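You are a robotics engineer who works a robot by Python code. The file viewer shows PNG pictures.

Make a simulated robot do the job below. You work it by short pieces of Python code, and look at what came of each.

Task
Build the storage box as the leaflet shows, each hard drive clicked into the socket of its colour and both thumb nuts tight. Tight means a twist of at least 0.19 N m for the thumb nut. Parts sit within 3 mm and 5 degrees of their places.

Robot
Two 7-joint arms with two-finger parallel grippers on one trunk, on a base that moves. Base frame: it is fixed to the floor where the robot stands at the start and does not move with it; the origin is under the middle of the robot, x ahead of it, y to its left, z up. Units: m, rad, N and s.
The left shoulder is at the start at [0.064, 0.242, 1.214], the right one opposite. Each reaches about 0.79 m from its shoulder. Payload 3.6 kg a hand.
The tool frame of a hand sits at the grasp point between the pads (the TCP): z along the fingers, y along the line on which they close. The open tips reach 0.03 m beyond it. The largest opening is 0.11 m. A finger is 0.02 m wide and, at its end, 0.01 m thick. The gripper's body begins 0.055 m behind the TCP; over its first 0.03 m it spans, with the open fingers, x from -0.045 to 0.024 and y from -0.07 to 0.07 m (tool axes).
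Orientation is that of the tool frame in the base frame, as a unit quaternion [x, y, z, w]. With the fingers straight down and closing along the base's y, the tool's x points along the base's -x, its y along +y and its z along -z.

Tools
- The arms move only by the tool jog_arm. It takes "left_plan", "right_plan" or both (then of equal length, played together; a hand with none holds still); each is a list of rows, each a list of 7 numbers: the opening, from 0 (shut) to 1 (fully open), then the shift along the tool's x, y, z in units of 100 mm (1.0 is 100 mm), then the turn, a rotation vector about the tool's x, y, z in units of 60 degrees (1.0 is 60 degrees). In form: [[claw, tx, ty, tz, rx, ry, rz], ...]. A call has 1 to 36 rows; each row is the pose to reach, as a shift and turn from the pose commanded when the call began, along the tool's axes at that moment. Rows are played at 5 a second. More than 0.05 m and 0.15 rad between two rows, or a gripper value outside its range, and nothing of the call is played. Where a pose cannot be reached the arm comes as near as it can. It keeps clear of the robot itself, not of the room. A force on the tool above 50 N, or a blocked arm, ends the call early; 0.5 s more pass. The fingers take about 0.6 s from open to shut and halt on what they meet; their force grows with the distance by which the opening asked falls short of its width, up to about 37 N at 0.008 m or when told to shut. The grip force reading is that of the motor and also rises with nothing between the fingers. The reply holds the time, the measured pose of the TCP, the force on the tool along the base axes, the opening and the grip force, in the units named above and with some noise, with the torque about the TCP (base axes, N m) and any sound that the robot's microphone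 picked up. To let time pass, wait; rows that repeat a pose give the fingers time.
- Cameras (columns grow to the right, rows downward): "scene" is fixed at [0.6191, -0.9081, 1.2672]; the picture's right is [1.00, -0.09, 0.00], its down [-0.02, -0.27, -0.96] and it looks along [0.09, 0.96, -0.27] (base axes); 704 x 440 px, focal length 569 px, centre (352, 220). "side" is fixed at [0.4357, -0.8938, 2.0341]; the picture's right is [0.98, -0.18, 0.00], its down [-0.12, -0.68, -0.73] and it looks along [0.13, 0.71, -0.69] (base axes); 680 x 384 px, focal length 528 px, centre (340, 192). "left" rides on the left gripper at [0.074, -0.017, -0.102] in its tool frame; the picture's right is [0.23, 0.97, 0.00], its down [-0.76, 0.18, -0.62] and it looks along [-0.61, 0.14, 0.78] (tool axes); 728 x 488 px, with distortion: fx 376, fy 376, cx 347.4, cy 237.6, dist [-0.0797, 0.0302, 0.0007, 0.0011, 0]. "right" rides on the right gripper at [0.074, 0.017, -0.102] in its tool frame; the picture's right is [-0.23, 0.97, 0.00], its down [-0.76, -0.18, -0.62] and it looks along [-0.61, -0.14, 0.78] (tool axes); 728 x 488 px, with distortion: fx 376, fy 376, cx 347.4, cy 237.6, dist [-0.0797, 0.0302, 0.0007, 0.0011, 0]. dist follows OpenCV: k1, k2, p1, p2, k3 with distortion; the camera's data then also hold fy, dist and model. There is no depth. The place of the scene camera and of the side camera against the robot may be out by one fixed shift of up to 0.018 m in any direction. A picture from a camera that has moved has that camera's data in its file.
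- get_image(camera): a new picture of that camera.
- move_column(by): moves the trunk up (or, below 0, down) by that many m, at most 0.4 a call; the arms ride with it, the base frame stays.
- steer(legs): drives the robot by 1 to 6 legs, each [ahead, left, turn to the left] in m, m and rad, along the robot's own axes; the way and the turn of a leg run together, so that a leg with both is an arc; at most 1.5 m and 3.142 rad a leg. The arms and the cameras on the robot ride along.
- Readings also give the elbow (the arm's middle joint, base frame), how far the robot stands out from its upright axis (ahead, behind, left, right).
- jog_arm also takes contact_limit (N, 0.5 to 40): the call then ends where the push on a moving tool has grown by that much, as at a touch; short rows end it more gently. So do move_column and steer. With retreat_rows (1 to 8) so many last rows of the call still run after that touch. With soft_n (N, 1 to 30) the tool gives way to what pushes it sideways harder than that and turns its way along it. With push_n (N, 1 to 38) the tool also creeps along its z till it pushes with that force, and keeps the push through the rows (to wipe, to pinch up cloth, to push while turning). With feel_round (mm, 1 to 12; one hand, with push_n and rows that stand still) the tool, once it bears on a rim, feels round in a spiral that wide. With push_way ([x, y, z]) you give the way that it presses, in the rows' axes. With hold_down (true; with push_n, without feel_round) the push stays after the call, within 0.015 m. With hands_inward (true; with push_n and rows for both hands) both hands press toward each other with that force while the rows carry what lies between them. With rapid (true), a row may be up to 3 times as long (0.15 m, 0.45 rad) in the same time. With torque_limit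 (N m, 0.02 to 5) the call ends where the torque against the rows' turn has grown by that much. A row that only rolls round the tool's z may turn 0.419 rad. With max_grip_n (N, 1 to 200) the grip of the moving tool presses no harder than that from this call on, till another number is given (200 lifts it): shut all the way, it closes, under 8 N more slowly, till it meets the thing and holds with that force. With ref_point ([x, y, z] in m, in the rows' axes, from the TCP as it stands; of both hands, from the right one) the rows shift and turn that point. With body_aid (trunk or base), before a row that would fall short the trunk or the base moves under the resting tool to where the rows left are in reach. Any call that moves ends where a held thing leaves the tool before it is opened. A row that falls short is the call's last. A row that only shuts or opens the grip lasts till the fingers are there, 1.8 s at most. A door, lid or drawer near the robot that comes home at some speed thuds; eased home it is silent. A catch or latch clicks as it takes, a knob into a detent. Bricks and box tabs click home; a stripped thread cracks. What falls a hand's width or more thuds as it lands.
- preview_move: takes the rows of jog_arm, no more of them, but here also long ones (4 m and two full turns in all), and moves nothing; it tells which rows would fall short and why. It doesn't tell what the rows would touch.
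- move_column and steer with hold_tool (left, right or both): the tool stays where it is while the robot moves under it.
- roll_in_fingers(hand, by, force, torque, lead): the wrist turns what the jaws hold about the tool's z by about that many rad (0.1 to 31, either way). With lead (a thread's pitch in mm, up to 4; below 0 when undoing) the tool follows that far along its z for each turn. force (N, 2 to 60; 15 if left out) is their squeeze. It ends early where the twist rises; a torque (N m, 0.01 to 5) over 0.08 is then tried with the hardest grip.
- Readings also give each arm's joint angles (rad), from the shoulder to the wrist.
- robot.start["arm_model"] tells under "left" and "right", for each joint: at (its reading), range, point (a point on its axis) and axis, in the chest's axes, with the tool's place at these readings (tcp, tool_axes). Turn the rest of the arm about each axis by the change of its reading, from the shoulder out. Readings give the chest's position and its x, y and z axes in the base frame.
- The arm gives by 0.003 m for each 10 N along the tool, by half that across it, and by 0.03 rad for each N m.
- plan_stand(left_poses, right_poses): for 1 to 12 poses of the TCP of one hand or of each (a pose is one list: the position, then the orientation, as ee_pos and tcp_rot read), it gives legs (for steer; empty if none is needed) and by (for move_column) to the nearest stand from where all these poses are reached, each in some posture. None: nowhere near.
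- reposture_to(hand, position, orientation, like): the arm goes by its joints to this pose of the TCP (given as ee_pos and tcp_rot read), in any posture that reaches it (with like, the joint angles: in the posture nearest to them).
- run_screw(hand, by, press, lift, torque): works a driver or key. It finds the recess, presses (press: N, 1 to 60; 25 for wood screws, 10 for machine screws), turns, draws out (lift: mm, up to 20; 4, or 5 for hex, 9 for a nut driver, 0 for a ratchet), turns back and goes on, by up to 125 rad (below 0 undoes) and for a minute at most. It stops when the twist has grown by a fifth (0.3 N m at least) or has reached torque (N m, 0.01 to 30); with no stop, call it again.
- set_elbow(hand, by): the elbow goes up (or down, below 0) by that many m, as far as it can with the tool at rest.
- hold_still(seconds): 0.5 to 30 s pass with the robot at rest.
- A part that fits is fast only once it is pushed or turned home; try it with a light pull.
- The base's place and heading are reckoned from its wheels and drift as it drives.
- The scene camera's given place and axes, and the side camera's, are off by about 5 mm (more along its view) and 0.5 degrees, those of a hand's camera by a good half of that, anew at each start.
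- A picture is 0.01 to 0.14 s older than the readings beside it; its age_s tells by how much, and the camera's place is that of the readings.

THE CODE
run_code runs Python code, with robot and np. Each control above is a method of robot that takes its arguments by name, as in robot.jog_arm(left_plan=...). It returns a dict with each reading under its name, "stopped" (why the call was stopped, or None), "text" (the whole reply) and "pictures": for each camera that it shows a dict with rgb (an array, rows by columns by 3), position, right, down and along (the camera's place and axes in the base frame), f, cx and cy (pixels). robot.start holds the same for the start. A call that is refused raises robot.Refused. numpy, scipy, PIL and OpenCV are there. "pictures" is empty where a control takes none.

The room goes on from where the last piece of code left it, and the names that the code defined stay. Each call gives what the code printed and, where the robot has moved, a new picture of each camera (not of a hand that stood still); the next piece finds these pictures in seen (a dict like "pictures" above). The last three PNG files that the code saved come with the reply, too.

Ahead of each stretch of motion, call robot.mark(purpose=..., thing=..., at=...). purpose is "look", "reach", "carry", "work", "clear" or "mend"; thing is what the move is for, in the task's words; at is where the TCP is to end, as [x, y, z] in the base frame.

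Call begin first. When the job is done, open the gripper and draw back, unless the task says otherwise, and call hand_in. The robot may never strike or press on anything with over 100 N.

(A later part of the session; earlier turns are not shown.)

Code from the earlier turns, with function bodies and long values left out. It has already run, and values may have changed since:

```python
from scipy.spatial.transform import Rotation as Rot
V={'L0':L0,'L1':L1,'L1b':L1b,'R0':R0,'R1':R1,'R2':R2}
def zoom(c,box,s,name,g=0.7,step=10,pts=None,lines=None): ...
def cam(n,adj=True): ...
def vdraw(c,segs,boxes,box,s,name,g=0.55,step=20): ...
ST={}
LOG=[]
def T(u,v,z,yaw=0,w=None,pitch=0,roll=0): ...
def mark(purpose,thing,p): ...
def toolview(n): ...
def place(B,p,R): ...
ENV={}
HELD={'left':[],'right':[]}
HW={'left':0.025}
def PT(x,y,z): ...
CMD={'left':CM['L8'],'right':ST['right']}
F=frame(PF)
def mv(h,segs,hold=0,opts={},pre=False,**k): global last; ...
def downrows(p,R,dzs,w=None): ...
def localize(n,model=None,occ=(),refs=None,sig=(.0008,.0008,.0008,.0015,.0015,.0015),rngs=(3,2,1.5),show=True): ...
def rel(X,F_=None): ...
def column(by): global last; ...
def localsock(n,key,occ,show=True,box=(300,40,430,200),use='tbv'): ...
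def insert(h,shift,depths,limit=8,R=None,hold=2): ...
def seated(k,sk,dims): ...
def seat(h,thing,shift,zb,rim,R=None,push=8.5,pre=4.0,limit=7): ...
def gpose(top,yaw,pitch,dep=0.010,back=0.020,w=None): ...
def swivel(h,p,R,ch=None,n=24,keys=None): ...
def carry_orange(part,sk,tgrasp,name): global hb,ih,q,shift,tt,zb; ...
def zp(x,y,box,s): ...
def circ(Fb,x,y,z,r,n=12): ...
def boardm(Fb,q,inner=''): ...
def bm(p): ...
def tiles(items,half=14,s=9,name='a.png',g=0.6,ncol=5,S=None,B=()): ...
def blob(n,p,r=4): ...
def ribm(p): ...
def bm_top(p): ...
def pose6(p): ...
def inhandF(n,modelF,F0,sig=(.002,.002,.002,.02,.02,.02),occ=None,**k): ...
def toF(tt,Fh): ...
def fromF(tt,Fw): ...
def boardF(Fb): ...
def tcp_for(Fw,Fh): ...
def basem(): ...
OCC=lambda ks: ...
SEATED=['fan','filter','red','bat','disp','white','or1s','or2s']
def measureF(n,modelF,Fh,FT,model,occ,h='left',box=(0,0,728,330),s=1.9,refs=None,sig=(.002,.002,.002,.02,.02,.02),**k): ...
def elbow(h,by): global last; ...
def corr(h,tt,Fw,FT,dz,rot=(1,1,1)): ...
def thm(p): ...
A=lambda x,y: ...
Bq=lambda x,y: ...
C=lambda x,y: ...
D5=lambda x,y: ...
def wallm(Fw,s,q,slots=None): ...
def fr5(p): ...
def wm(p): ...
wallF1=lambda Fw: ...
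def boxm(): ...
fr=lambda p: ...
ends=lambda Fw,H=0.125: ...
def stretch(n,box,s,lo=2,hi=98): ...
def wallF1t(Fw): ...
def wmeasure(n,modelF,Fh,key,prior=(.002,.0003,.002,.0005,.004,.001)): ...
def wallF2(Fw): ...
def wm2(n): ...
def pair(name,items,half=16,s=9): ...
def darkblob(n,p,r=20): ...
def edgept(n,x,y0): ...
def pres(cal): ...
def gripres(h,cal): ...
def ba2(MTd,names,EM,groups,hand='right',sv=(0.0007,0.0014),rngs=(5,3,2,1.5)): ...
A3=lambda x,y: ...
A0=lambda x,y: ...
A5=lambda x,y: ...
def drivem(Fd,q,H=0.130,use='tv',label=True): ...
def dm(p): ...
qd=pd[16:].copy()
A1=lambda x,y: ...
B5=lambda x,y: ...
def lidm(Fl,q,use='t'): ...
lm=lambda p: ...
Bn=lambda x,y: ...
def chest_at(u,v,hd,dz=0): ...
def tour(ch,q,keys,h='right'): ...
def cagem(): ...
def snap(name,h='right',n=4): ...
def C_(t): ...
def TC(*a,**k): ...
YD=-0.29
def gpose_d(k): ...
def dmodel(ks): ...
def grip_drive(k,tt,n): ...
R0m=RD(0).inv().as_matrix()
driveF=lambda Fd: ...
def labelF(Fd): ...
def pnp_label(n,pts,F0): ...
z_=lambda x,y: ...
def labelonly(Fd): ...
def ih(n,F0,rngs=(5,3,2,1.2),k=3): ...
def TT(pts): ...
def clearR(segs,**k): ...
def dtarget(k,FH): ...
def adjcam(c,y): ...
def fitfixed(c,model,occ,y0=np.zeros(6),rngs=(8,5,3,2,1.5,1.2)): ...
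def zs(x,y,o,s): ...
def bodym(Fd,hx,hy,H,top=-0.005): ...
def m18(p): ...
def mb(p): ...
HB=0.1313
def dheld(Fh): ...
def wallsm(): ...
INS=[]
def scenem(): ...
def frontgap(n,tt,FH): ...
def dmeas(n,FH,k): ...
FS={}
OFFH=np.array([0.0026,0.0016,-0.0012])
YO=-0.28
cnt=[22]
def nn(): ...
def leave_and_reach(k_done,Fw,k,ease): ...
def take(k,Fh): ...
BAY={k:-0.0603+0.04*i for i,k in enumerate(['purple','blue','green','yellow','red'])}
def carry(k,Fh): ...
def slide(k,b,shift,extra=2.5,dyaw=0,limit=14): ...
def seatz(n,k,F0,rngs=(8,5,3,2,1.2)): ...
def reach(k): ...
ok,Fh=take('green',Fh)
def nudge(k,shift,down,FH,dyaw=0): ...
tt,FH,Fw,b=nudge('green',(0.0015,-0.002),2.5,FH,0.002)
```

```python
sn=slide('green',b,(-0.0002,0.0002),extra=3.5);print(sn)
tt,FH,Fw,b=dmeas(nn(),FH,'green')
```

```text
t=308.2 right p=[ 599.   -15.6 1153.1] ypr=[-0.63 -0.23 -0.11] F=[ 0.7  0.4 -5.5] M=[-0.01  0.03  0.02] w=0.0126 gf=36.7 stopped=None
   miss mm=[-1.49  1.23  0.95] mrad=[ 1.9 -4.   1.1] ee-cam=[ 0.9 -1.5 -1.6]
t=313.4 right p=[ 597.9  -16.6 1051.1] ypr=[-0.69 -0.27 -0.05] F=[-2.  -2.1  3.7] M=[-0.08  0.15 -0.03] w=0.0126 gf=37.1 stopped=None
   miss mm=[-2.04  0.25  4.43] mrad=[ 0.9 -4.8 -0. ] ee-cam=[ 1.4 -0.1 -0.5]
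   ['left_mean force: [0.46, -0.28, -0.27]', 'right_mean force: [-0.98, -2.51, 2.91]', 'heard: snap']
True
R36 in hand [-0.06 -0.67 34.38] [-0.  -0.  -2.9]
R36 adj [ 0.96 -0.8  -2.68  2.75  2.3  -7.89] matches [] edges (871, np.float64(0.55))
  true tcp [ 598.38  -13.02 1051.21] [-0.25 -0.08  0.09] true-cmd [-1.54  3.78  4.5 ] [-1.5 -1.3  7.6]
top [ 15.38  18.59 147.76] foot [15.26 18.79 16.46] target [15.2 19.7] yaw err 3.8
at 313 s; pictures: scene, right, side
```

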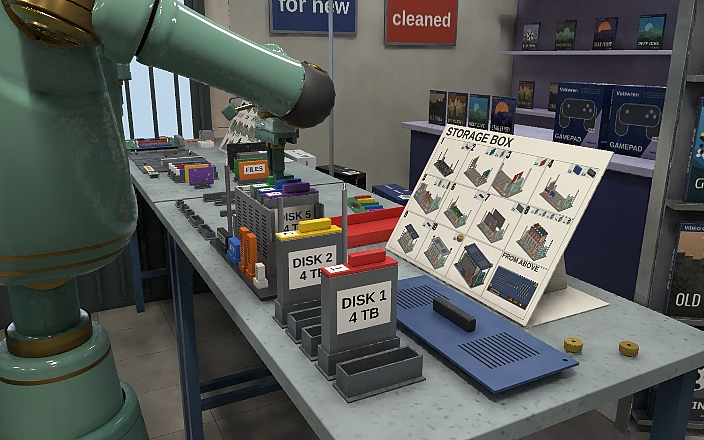

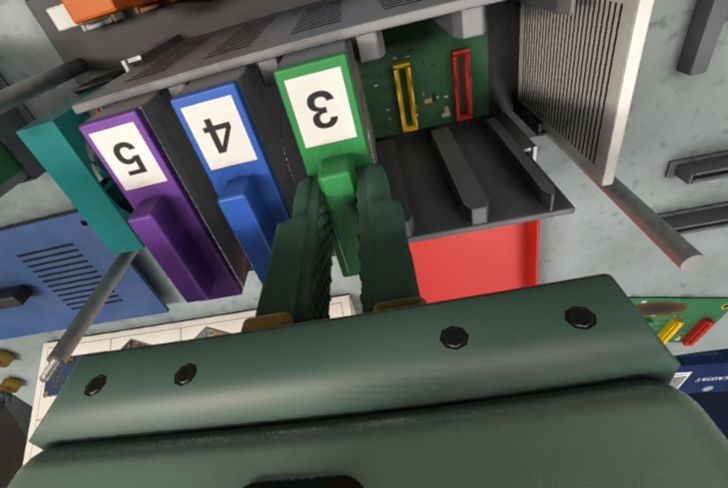

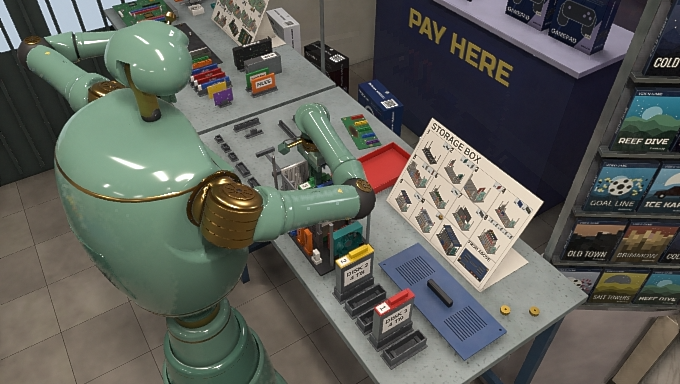

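```python
def release(k):
    n='R%d'%cnt[0];F0=(PT(0.0156,BAY[k]-0.0002,0.1452),F[1])
    for j in INS[-2:]: seatz(n,j,FS[j],rngs=(5,3,2,1.2))
    seatz(n,k,F0,rngs=(5,3,2,1.2))
    FS[k]=F0;INS.append(k);ENV['in_'+k]=drivem(FS[k],np.r_[qd[:4],0.007,0.016,qd[6:]],H=HB)[1];HELD['right']=[];HW['right']=0
    mark('clear',k+' hard drive',CMD['right'][0]+[0,0,.03])
    r=mv('right',[0.027],hold=1);t=r['text']
    if r['right_width']<0.024: return False
    r=mv('right',[downrows(*CMD['right'],[-6,-16,-30])]);return 'pop' not in t+r['text']
for j in INS: FS[j]=(PT(0.0156,BAY[j]-0.0002,0.1452),F[1])
if release('green'): Fh=reach('yellow')
```

```text
purple cap centre [ 15.59 -59.52 146.76]
blue cap centre [ 15.43 -19.36 146.9 ]
green cap centre [ 15.36  18.37 146.78]
t=315.1 right p=[ 598.2  -15.4 1051.4] ypr=[-0.66 -0.25 -0.06] F=[-0.3  0.6 -0.2] M=[0.   0.01 0.  ] w=0.0268 gf=0.1 stopped=None
   miss mm=[-1.69  1.44  4.7 ] mrad=[ 1.  -4.4  0.5] ee-cam=[ 0.2 -1.7 -0.8]
   ['left_mean force: [-0.17, -0.17, 0.16]', 'right_mean force: [-0.42, -0.21, -1.01]']
t=316.2 right p=[ 598.6  -17.4 1078.1] ypr=[-0.64 -0.13 -0.1 ] F=[ 0.7 -0.4  0.9] M=[-0.02 -0.01  0.01] w=0.0268 gf=0.0 stopped=None
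   miss mm=[-1.28 -0.58  1.43] mrad=[ 1.7 -2.3  0.8] ee-cam=[-0.4  1.6  0.1]
clearance: [(('tip', 'd_yellow'), np.float64(5.9), 15), (('tip', 'in_blue'), np.float64(16.5), 0), (('tip', 'in_green'), np.float64(16.8), 0)]
t=318.7 right p=[ 544.5 -294.3 1041.8] ypr=[-0.42 -0.05  0.26] F=[ 0.9 -0.   0.2] M=[-0.02  0.03  0.01] w=0.0246 gf=0.0 stopped=None
   miss mm=[ 0.19 -0.08  0.4 ] mrad=[-4.5 -0.9  2.7] ee-cam=[-0.7 -0.2 -0.4]
R37 in hand [-1.42  0.38 39.78] [-0. -0.  1.]
at 319 s; pictures: scene, right, side, a.png
```

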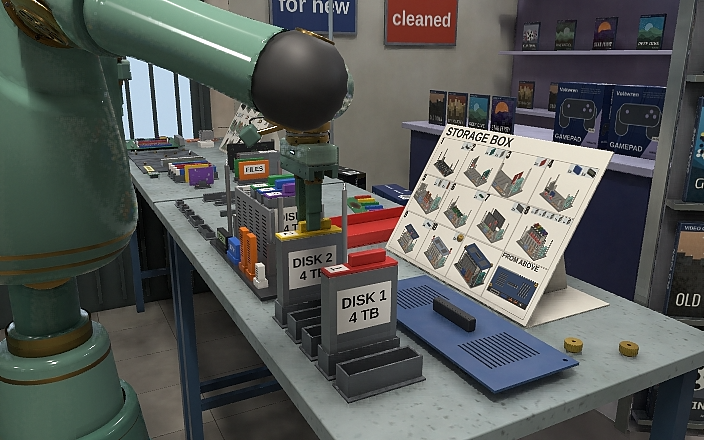

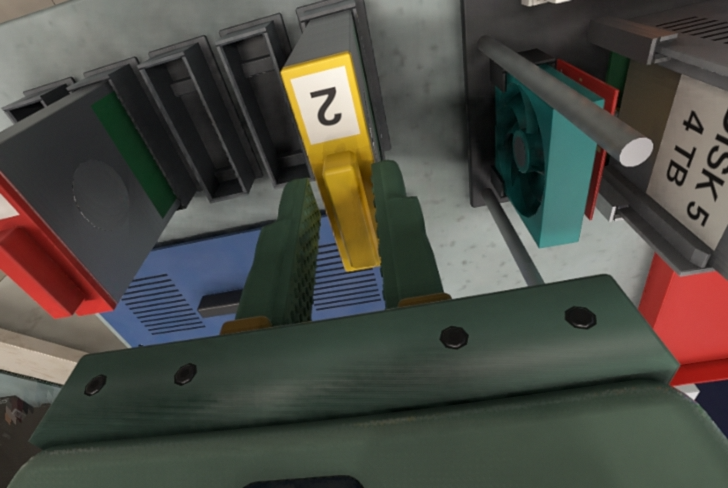

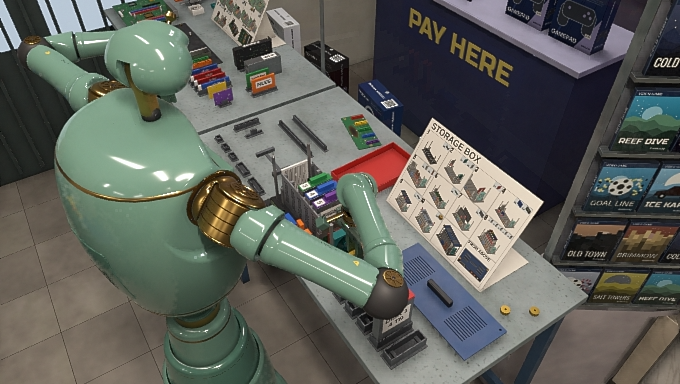

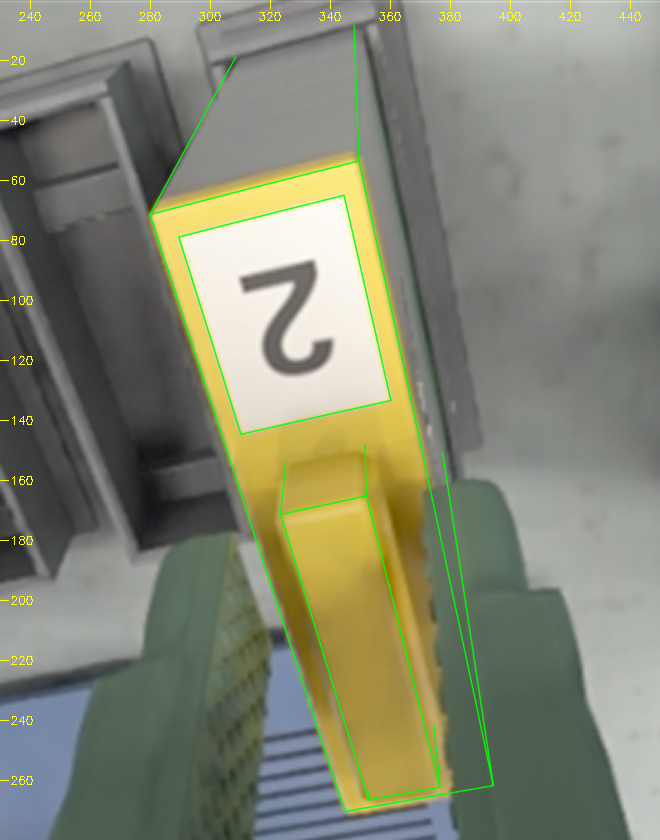

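```python
OFFC=np.array([-0.0006,0.0040,-0.0009])
ok,Fh=take('yellow',Fh)
if ok: tt,FH,Fw,b=carry('yellow',Fh)
```

```text
t=319.6 right p=[ 546.7 -293.4 1037.3] ypr=[-0.42 -0.01  0.25] F=[ 0.1 -0.8 -0.3] M=[0.03 0.01 0.02] w=0.0246 gf=0.1 stopped=None
   miss mm=[ 1.67 -0.01  1.71] mrad=[-4.3 -0.1  3.1] ee-cam=[-1.6 -0.1 -2. ]
R38 in hand [ 0.66 -0.62 34.17] [-0.  -0.  -1.4]
t=320.4 right p=[ 546.4 -294.1 1035.6] ypr=[-0.48 -0.4   0.12] F=[ 1.9 -0.7  0.7] M=[-0.11 -0.08  0.  ] w=0.0128 gf=37.2 stopped=None
   miss mm=[ 1.43 -0.76 -0.02] mrad=[-2.1 -7.   2.2] ee-cam=[-1.5  0.5 -0.6]
   ['left_mean force: [0.11, 0.15, -0.05]', 'right_mean force: [0.71, 0.22, 0.8]']
R39 in hand [ 0.62 -0.59 33.74] [-0.  -0.  -2.3]
t=322.6 right p=[ 543.9 -294.8 1070.3] ypr=[-0.45  0.03 -0.07] F=[-0.2 -0.6 -5.9] M=[-0.01  0.03 -0.03] w=0.0128 gf=36.5 stopped=None
   miss mm=[-1.09 -1.47  0.77] mrad=[1.3 0.4 2.6] ee-cam=[ 1.7  0.5 -1.8]
R40 in hand [ 0.64 -0.57 33.71] [-0.  -0.  -2.4]
grip ok
clearance: [(('held', 'wall2s'), np.float64(5.1), 20), (('held', 'wall1s'), np.float64(6.2), 20), (('held', 'in_green'), np.float64(9.0), 17), (('held', 'in_blue'), np.float64(17.1), 14), (('held', 'in_purple'), np.float64(17.9), 13)]
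t=327.2 right p=[ 598.1   25.1 1166.2] ypr=[-0.49 -0.04 -0.07] F=[-0.2  0.4 -5.5] M=[-0.01  0.04 -0.01] w=0.0128 gf=36.8 stopped=None
   miss mm=[-3.25  1.47  1.26] mrad=[ 1.1 -0.8  5.5] ee-cam=[ 1.  -0.5 -0.4]
R41 in hand [ 0.65 -0.57 33.63] [-0.  -0.  -2.5]
R41 adj [ 3.74 -2.35 -0.9  -4.12 -7.16 -4.1 ] matches [4, 12] edges (780, np.float64(0.47))
  true tcp [ 599.57   29.99 1164.52] [-0.56 -0.17  0.44] true-cmd [-1.82  6.36 -0.46] [-7.8 -2.8  4.3]
top [ 15.56  61.51 261.82] foot [ 15.64  60.89 130.52] target [15.2 59.7] yaw err -1.5
  at drive, foot level [(np.float64(-39.4), np.float32(1.43)), (np.float64(-36.1), np.float32(2.72)), (np.float64(-34.9), np.float32(1.73))] wall level [(np.float64(-39.0), np.float32(1.38)), (np.float64(-35.5), np.float32(2.6)), (np.float64(-34.3), np.float32(1.76))]
  beside it, wall level [(np.float64(-38.9), np.float32(1.68)), (np.float64(-35.6), np.float32(1.93)), (np.float64(-32.0), np.float32(0.69))]
at 327 s; pictures: scene, right, side, a.png
```

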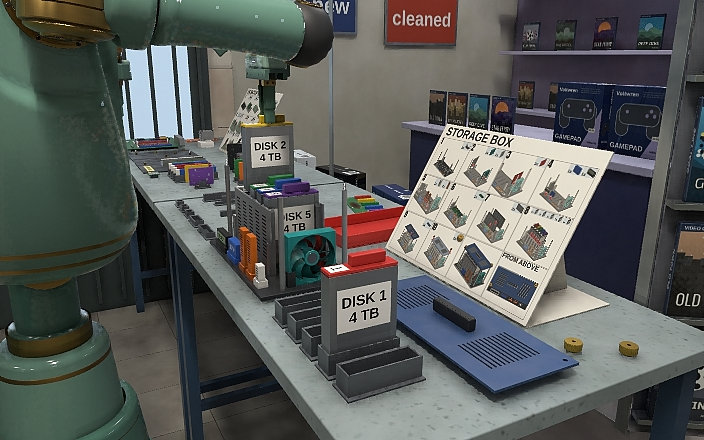

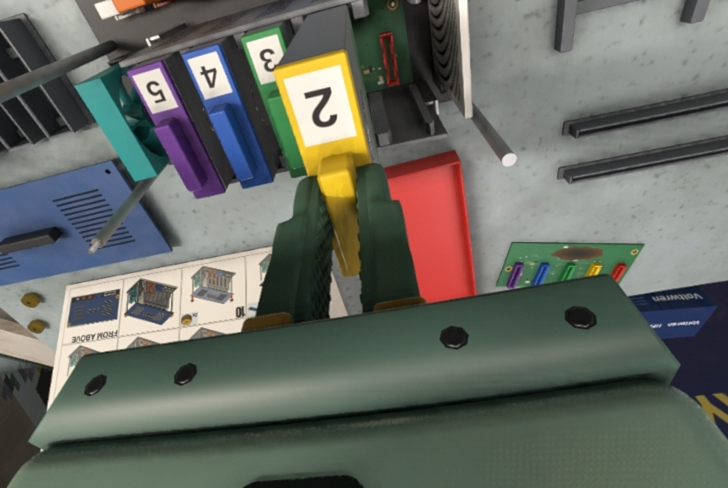

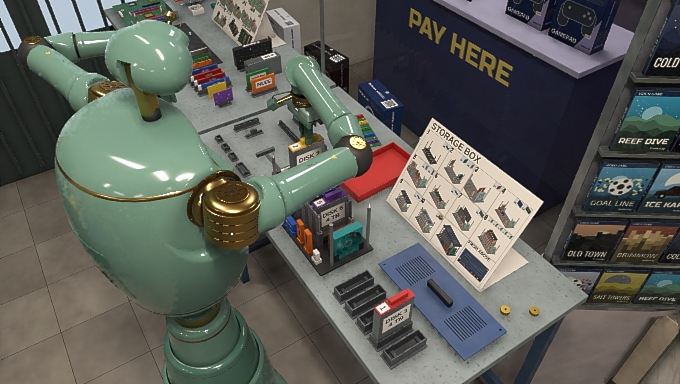

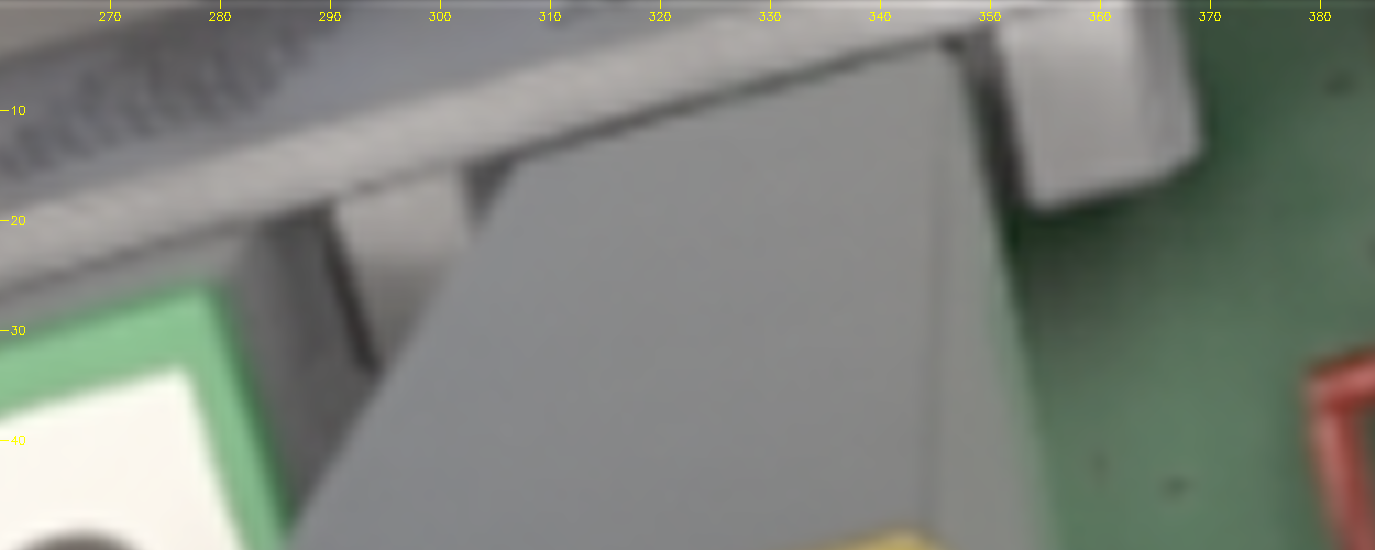

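```python
import inspect
mark('work','yellow hard drive',CMD['right'][0]+[0,0,-0.116])
sn=slide('yellow',b,(0.0003,-0.0004),extra=3.5);print(sn)
tt,FH,Fw,b=dmeas(nn(),FH,'yellow')
```

```text
t=328.8 right p=[ 601.5   25.1 1151.6] ypr=[-0.5  -0.18  0.03] F=[-0.5  0.  -6. ] M=[ 0.02 -0.01  0.01] w=0.0128 gf=37.0 stopped=None
   miss mm=[-0.19  1.86  0.68] mrad=[-0.6 -3.1  5.2] ee-cam=[-0.8 -0.9 -0.3]
t=333.9 right p=[ 599.8   23.2 1050.1] ypr=[-0.48 -0.2  -0.09] F=[-0.5 -4.   6.7] M=[-0.06  0.01 -0.04] w=0.0128 gf=36.5 stopped=None
   miss mm=[-1.29  0.02  4.57] mrad=[ 1.5 -3.5  5.6] ee-cam=[-1.   0.2  1.4]
   ['left_mean force: [0.09, -0.35, -0.05]', 'right_mean force: [0.15, -3.43, 5.92]', 'heard: snap']
True
R42 in hand [ 0.63 -0.58 33.7 ] [-0. -0. -3.]
R42 adj [ 0.64  0.72 -1.35  1.92  1.    2.09] matches [] edges (523, np.float64(0.59))
  true tcp [ 602.21   25.8  1050.18] [-0.54 -0.12 -0.23] true-cmd [1.12 2.58 4.62] [ 4.  -2.1  4.6]
top [ 18.22  57.71 147.41] foot [18.2  58.64 16.11] target [15.2 59.7] yaw err -1.2
at 334 s; pictures: scene, right, side
```

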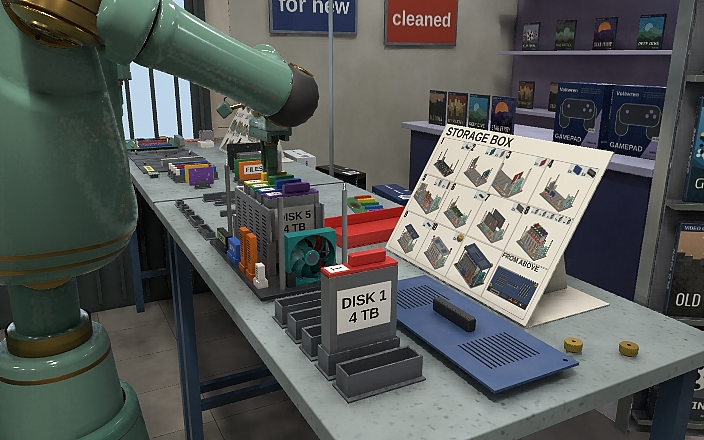

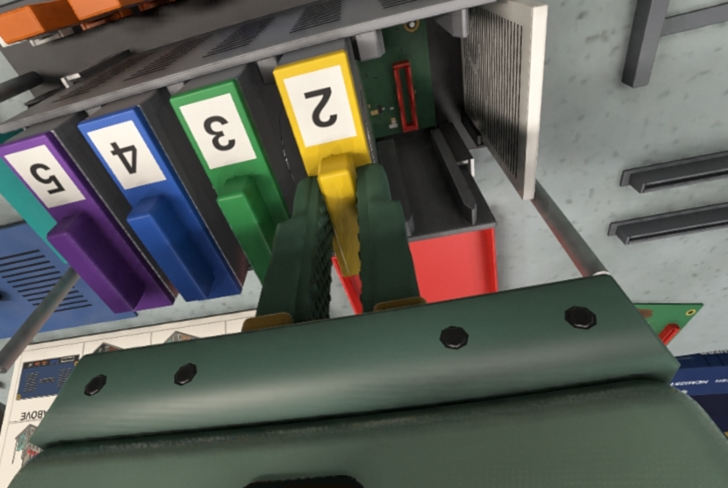

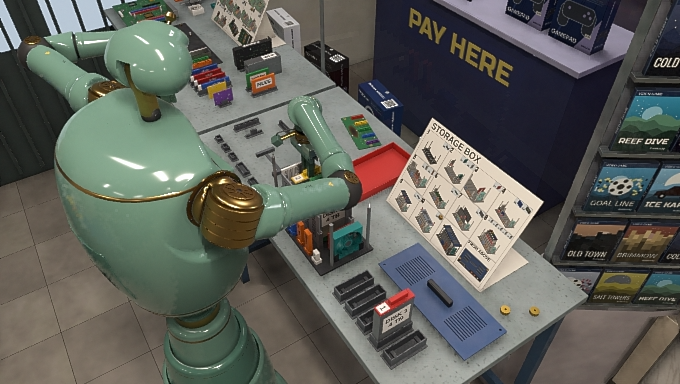

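```python
n='R42'
for j in INS[-3:]: seatz(n,j,FS[j],rngs=(5,3,2,1.2))
seatz(n,'yellow',(PT(0.0156,BAY['yellow']-0.0002,0.1452),F[1]),rngs=(5,3,2,1.2))
for l in LOG[-40:]:
    pass
print([(np.round(l[2][0]*1e3,1)) for l in LOG[-14:]])
```

```text
purple cap centre [ 26.19 -79.14 125.28]
blue cap centre [ 17.79 -30.71 129.38]
green cap centre [ 13.74  21.46 150.77]
yellow cap centre [ 11.49  61.13 162.23]
[array([ 542.5, -514.2, 1070.3]), array([ 597.3,  -13.9, 1166.1]), array([ 598.3,  -15.9, 1163.9]), array([ 599. ,  -15.6, 1153.1]), array([ 597.9,  -16.6, 1051.1]), array([ 598.2,  -15.4, 1051.4]), array([ 598.6,  -17.4, 1078.1]), array([ 544.5, -294.3, 1041.8]), array([ 546.7, -293.4, 1037.3]), array([ 546.4, -294.1, 1035.6]), array([ 543.9, -294.8, 1070.3]), array([ 598.1,   25.1, 1166.2]), array([ 601.5,   25.1, 1151.6]), array([ 599.8,   23.2, 1050.1])]
at 334 s; pictures: none, as the robot has not moved
```

```python
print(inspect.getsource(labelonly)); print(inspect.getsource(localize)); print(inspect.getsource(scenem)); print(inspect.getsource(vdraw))
print({k:rel(FS[k][0]) for k in FS})
ms=[labelonly(FS[j]) for j in INS]+[labelonly((PT(0.0156,BAY['yellow']-0.0002,0.1452),F[1]))]
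print(type(ms[0]),len(ms[0]))
```

```text
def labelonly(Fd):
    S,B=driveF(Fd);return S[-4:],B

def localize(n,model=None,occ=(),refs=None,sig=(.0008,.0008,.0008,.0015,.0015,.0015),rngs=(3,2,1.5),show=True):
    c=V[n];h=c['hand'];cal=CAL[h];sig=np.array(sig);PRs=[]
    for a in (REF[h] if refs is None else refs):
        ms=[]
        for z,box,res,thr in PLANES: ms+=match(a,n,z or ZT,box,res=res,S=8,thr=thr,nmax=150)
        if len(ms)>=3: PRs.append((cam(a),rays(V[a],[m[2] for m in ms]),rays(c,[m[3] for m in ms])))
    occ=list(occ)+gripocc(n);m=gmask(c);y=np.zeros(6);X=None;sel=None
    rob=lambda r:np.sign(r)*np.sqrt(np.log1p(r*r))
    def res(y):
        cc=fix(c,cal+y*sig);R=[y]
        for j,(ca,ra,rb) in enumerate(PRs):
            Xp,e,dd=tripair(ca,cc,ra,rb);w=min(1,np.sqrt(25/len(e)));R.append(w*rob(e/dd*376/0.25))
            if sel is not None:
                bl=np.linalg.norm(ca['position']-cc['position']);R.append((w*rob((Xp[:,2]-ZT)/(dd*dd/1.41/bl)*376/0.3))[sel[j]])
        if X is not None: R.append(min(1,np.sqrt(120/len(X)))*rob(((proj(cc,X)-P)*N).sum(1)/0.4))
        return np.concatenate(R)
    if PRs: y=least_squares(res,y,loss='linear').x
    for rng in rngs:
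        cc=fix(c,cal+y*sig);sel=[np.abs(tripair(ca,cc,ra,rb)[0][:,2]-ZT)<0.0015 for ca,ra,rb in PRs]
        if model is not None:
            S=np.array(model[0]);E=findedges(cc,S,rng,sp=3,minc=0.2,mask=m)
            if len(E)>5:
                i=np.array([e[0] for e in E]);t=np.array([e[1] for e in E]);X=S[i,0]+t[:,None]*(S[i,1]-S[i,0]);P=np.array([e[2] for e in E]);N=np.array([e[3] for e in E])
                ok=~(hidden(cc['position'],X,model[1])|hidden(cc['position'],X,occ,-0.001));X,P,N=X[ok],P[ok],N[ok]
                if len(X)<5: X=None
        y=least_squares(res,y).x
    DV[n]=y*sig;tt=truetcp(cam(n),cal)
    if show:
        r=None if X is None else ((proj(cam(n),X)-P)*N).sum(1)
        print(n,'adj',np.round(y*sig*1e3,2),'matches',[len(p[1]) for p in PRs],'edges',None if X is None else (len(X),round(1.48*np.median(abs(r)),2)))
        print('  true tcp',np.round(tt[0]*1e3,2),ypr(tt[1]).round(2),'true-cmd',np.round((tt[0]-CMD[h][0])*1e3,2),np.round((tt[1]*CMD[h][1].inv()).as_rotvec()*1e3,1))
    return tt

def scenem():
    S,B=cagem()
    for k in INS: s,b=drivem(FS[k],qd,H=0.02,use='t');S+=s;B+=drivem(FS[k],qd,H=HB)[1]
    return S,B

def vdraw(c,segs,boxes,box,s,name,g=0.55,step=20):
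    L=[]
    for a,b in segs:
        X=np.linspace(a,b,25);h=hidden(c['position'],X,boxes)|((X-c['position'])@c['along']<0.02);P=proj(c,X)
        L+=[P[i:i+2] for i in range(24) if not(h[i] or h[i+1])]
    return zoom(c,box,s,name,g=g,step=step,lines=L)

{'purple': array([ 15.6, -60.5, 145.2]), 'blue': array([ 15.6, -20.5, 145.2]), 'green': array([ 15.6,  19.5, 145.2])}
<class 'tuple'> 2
at 334 s; pictures: none, as the robot has not moved
```

```python
Fy=(PT(0.0156,BAY['yellow']-0.0002,0.1452),F[1])
S,B=scenem();s,b_=drivem(Fy,qd,H=0.02,use='t');S=list(S)+list(s)
for j in INS: S+=list(labelonly(FS[j])[0])
S+=list(labelonly(Fy)[0])
vdraw(cam('R42'),S,list(B)+list(b_),(0,0,600,330),2,'a.png',g=0.7)
vdraw(V['R42'],S,list(B)+list(b_),(0,0,600,330),2,'b.png',g=0.7)
```

```text
at 334 s; pictures: a.png, b.png
```

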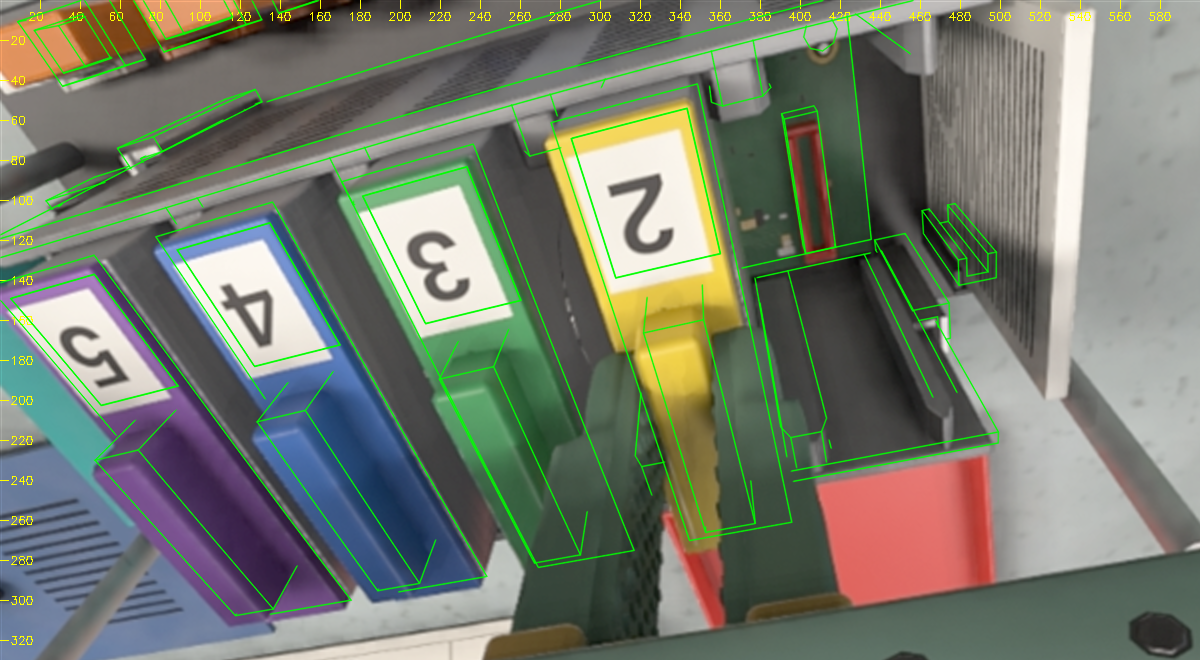

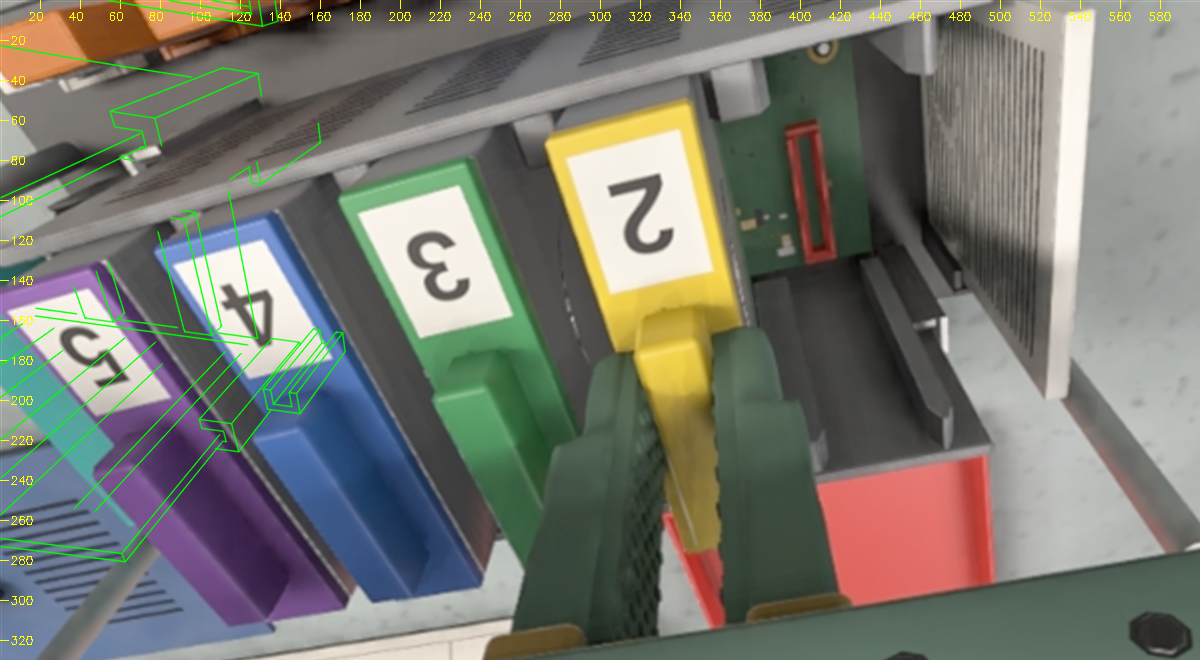

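```python
n='R42'
S,B=scenem();s,b_=drivem(Fy,qd,H=0.02,use='t')
S2=list(S)
for j in INS: S2+=list(labelonly(FS[j])[0])
tt=localize(n,(S2,B),place(dheld(FH),*ST['right'])+OCC(SEATED),sig=(.003,.003,.002,.003,.003,.003),rngs=(12,10,8,5,3,2,1.5,1.2))
for j in INS[-3:]: seatz(n,j,FS[j],rngs=(5,3,2,1.2))
seatz(n,'yellow',Fy,rngs=(5,3,2,1.2))
vdraw(cam('R42'),S2+list(s)+list(labelonly(Fy)[0]),list(B)+list(b_),(0,0,600,330),2,'a.png',g=0.7)
```

```text
R42 adj [ 2.85 -2.83 -1.01  2.95 -3.99 -7.08] matches [] edges (1352, np.float64(0.53))
  true tcp [ 599.99   27.95 1047.62] [-0.31  0.06  0.29] true-cmd [-1.1   4.73  2.06] [-5.1  1.2  8.6]
purple cap centre [ 15.84 -61.74 144.17]
blue cap centre [ 15.87 -21.41 144.04]
green cap centre [ 15.97  18.82 143.65]
yellow cap centre [ 15.89  59.34 143.88]
at 334 s; pictures: a.png
```

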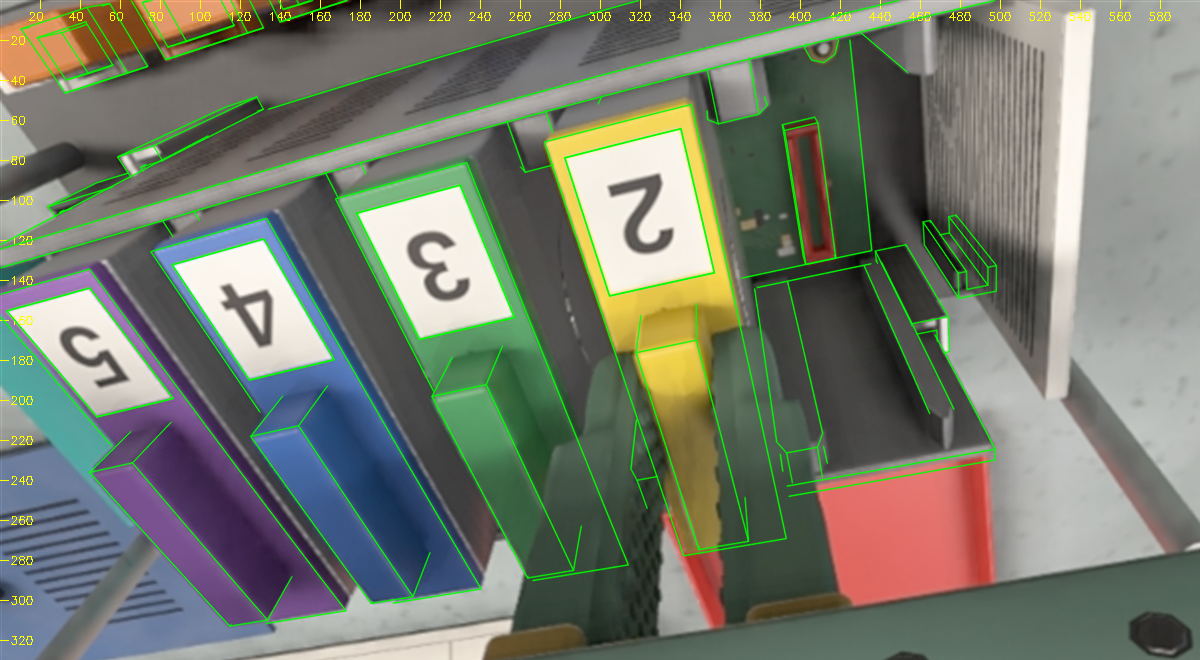

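```python
ok=release('yellow');print(ok)
if ok: Fh=reach('red')
```

```text
blue cap centre [ 15.87 -21.41 144.04]
green cap centre [ 15.97  18.82 143.65]
yellow cap centre [ 15.89  59.34 143.88]
t=335.7 right p=[ 599.9   23.9 1050.5] ypr=[-0.4  -0.07  0.05] F=[-0.3  0.5 -0.3] M=[0.01 0.02 0.02] w=0.0267 gf=0.0 stopped=None
   miss mm=[-1.16  0.71  4.94] mrad=[-0.9 -1.2  7. ] ee-cam=[-0.6 -0.5 -0.5]
   ['left_mean force: [0.07, 0.06, 0.04]', 'right_mean force: [-0.22, -0.6, -0.98]']
t=336.8 right p=[ 598.7   24.8 1075.9] ypr=[-0.5  -0.24 -0.02] F=[-0.2 -0.4  0. ] M=[ 0.03 -0.    0.01] w=0.0267 gf=0.2 stopped=None
   miss mm=[-2.37  1.56  0.34] mrad=[ 0.3 -4.1  5.4] ee-cam=[ 0.9 -0.1  0.1]
True
clearance: [(('tip', 'd_red'), np.float64(5.9), 22), (('tip', 'in_yellow'), np.float64(15.8), 0), (('tip', 'in_green'), np.float64(16.5), 0)]
t=340.6 right p=[ 544.5 -460.  1041.2] ypr=[-0.25 -0.07  0.03] F=[ 0.7  0.4 -0.7] M=[-0.   -0.03 -0.01] w=0.0239 gf=0.0 stopped=None
   miss mm=[ 0.88 -1.   -0.25] mrad=[-0.6 -1.2  5.6] ee-cam=[-1.   0.5 -1. ]
R43 in hand [ 0.85  0.66 39.94] [-0.  -0.   3.8]
at 341 s; pictures: scene, right, side, a.png
```

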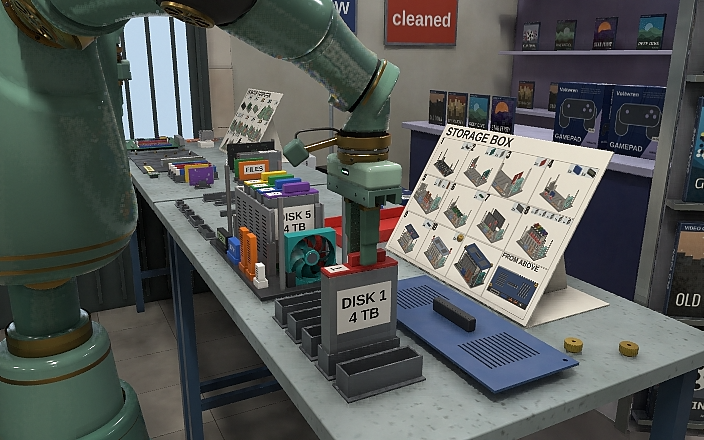

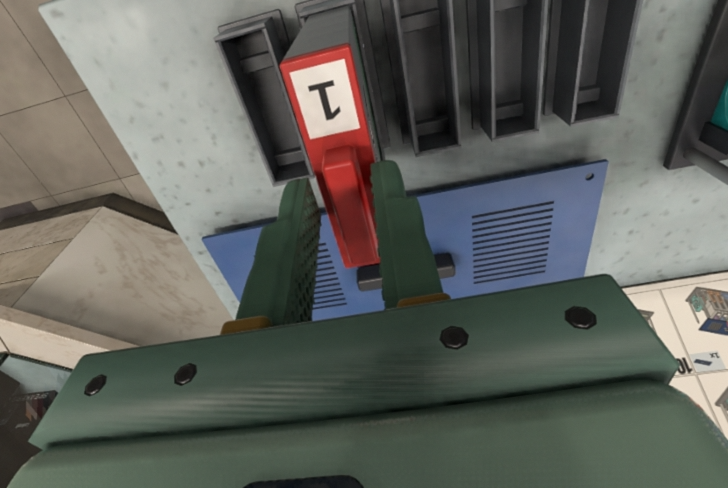

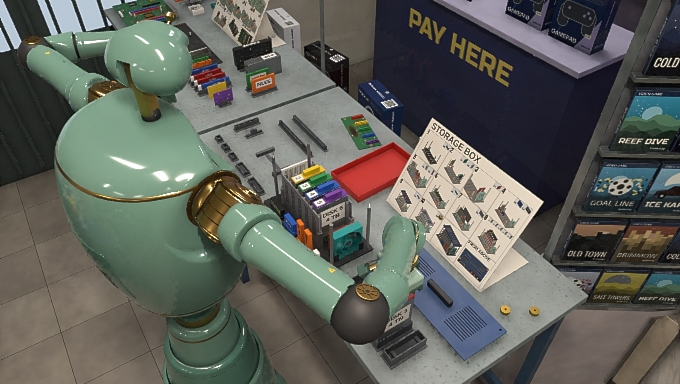

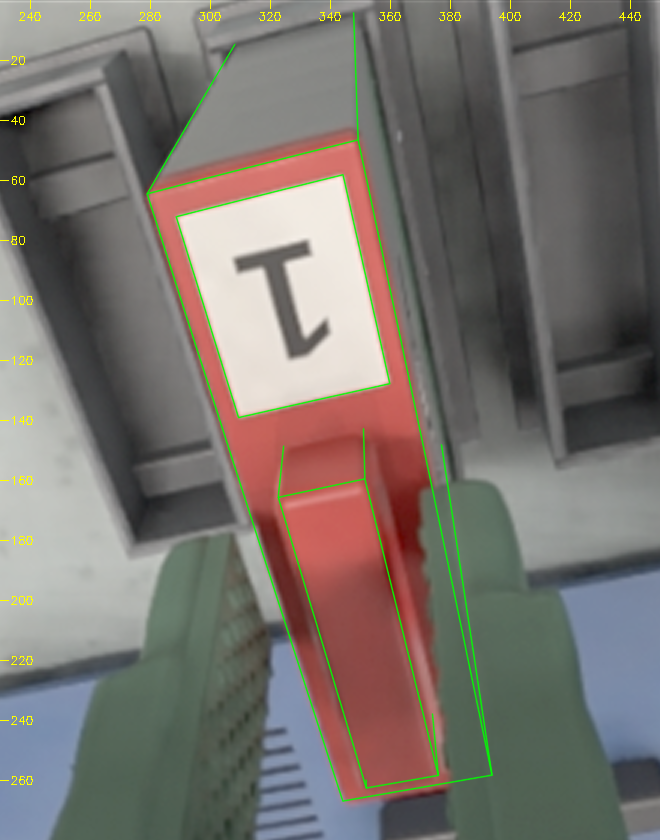

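```python
ok,Fh=take('red',Fh)
```

```text
t=341.3 right p=[ 544.3 -459.  1037.9] ypr=[-0.19  0.02  0.19] F=[-0.3  0.1 -0.9] M=[-0.03  0.03  0.  ] w=0.0239 gf=0.0 stopped=None
   miss mm=[ 1.87 -1.06  2.51] mrad=[-3.3  0.4  8.9] ee-cam=[-1.  -0.4 -3.2]
R44 in hand [ 0.15 -0.04 34.07] [-0.  -0.   3.2]
t=342.1 right p=[ 543.1 -457.3 1035.7] ypr=[-0.24  0.08  0.08] F=[0.6 0.5 1.8] M=[-0.02  0.02  0.  ] w=0.0125 gf=36.9 stopped=None
   miss mm=[0.71 0.71 0.31] mrad=[-1.3  1.4  8. ] ee-cam=[-0.4 -2.3 -0.9]
   ['left_mean force: [-0.04, -0.02, 0.1]', 'right_mean force: [0.12, 0.02, 0.46]']
R45 in hand [-0.28 -0.61 33.96] [-0.  -0.   2.2]
t=344.2 right p=[ 544.5 -458.1 1070.7] ypr=[-0.23  0.06  0.03] F=[ 0.3  0.9 -5.8] M=[ 0.01  0.03 -0.02] w=0.0125 gf=37.2 stopped=None
   miss mm=[ 2.1  -0.08  1.31] mrad=[-0.5  1.1  8.3] ee-cam=[-0.4 -0.2 -1. ]
R46 in hand [-0.3  -0.61 34.01] [-0.  -0.   1.5]
grip ok
at 344 s; pictures: scene, right, side
```

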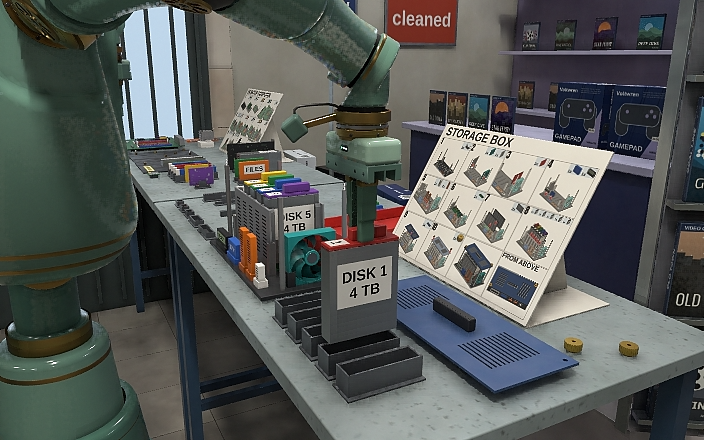

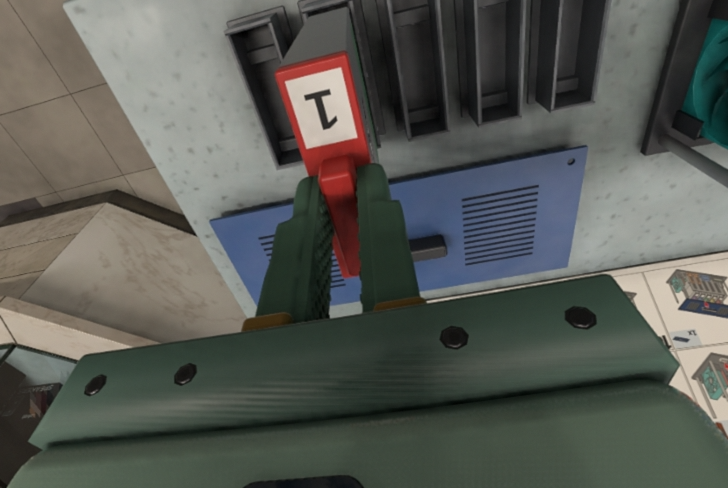

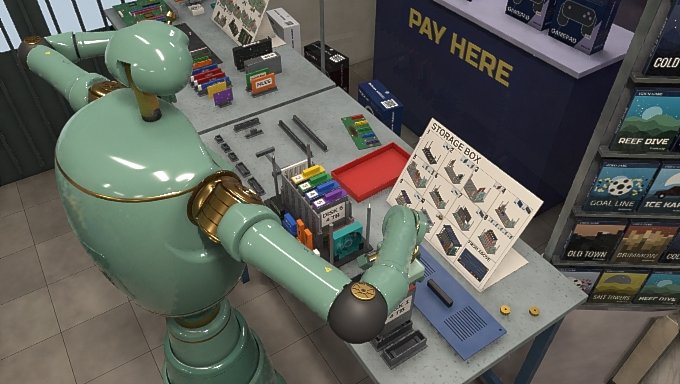

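```python
OFFC=np.array([-0.0018,0.0056,-0.0007])
out=carry('red',Fh)
if out: tt,FH,Fw,b=out
```

```text
clearance: [(('held', 'wall2s'), np.float64(4.9), 28), (('held', 'wall1s'), np.float64(5.9), 28), (('held', 'in_yellow'), np.float64(7.5), 25), (('held', 'in_blue'), np.float64(16.9), 21), (('held', 'in_purple'), np.float64(17.6), 19)]
t=350.2 right p=[ 598.4   63.1 1165.8] ypr=[-0.31 -0.16 -0.  ] F=[-0.2  0.3 -4.7] M=[0.   0.   0.03] w=0.0125 gf=36.8 stopped=None
   miss mm=[-3.57  1.05  0.72] mrad=[ 0.  -2.8  8.7] ee-cam=[ 1.5 -0.9 -0.7]
R47 in hand [-0.26 -0.61 33.92] [-0.  -0.  -0.8]
R47 adj [ 3.68 -3.35 -0.91 -3.   -4.81 -4.5 ] matches [4, 11] edges (859, np.float64(0.42))
  true tcp [ 599.02   68.46 1163.37] [-0.28 -0.24  0.4 ] true-cmd [-2.96  6.39 -1.72] [-7.1 -4.1  9.2]
top [ 15.64  99.95 260.38] foot [ 15.89  99.43 129.08] target [15.2 99.7] yaw err 3.4
  at drive, foot level [(np.float64(-39.3), np.float32(1.21)), (np.float64(-35.8), np.float32(3.57)), (np.float64(-34.5), np.float32(2.73))] wall level [(np.float64(-38.9), np.float32(1.14)), (np.float64(-35.3), np.float32(3.37)), (np.float64(-33.9), np.float32(2.61))]
  beside it, wall level [(np.float64(-38.9), np.float32(1.41)), (np.float64(-35.5), np.float32(2.25))]
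at 350 s; pictures: scene, right, side, a.png
```

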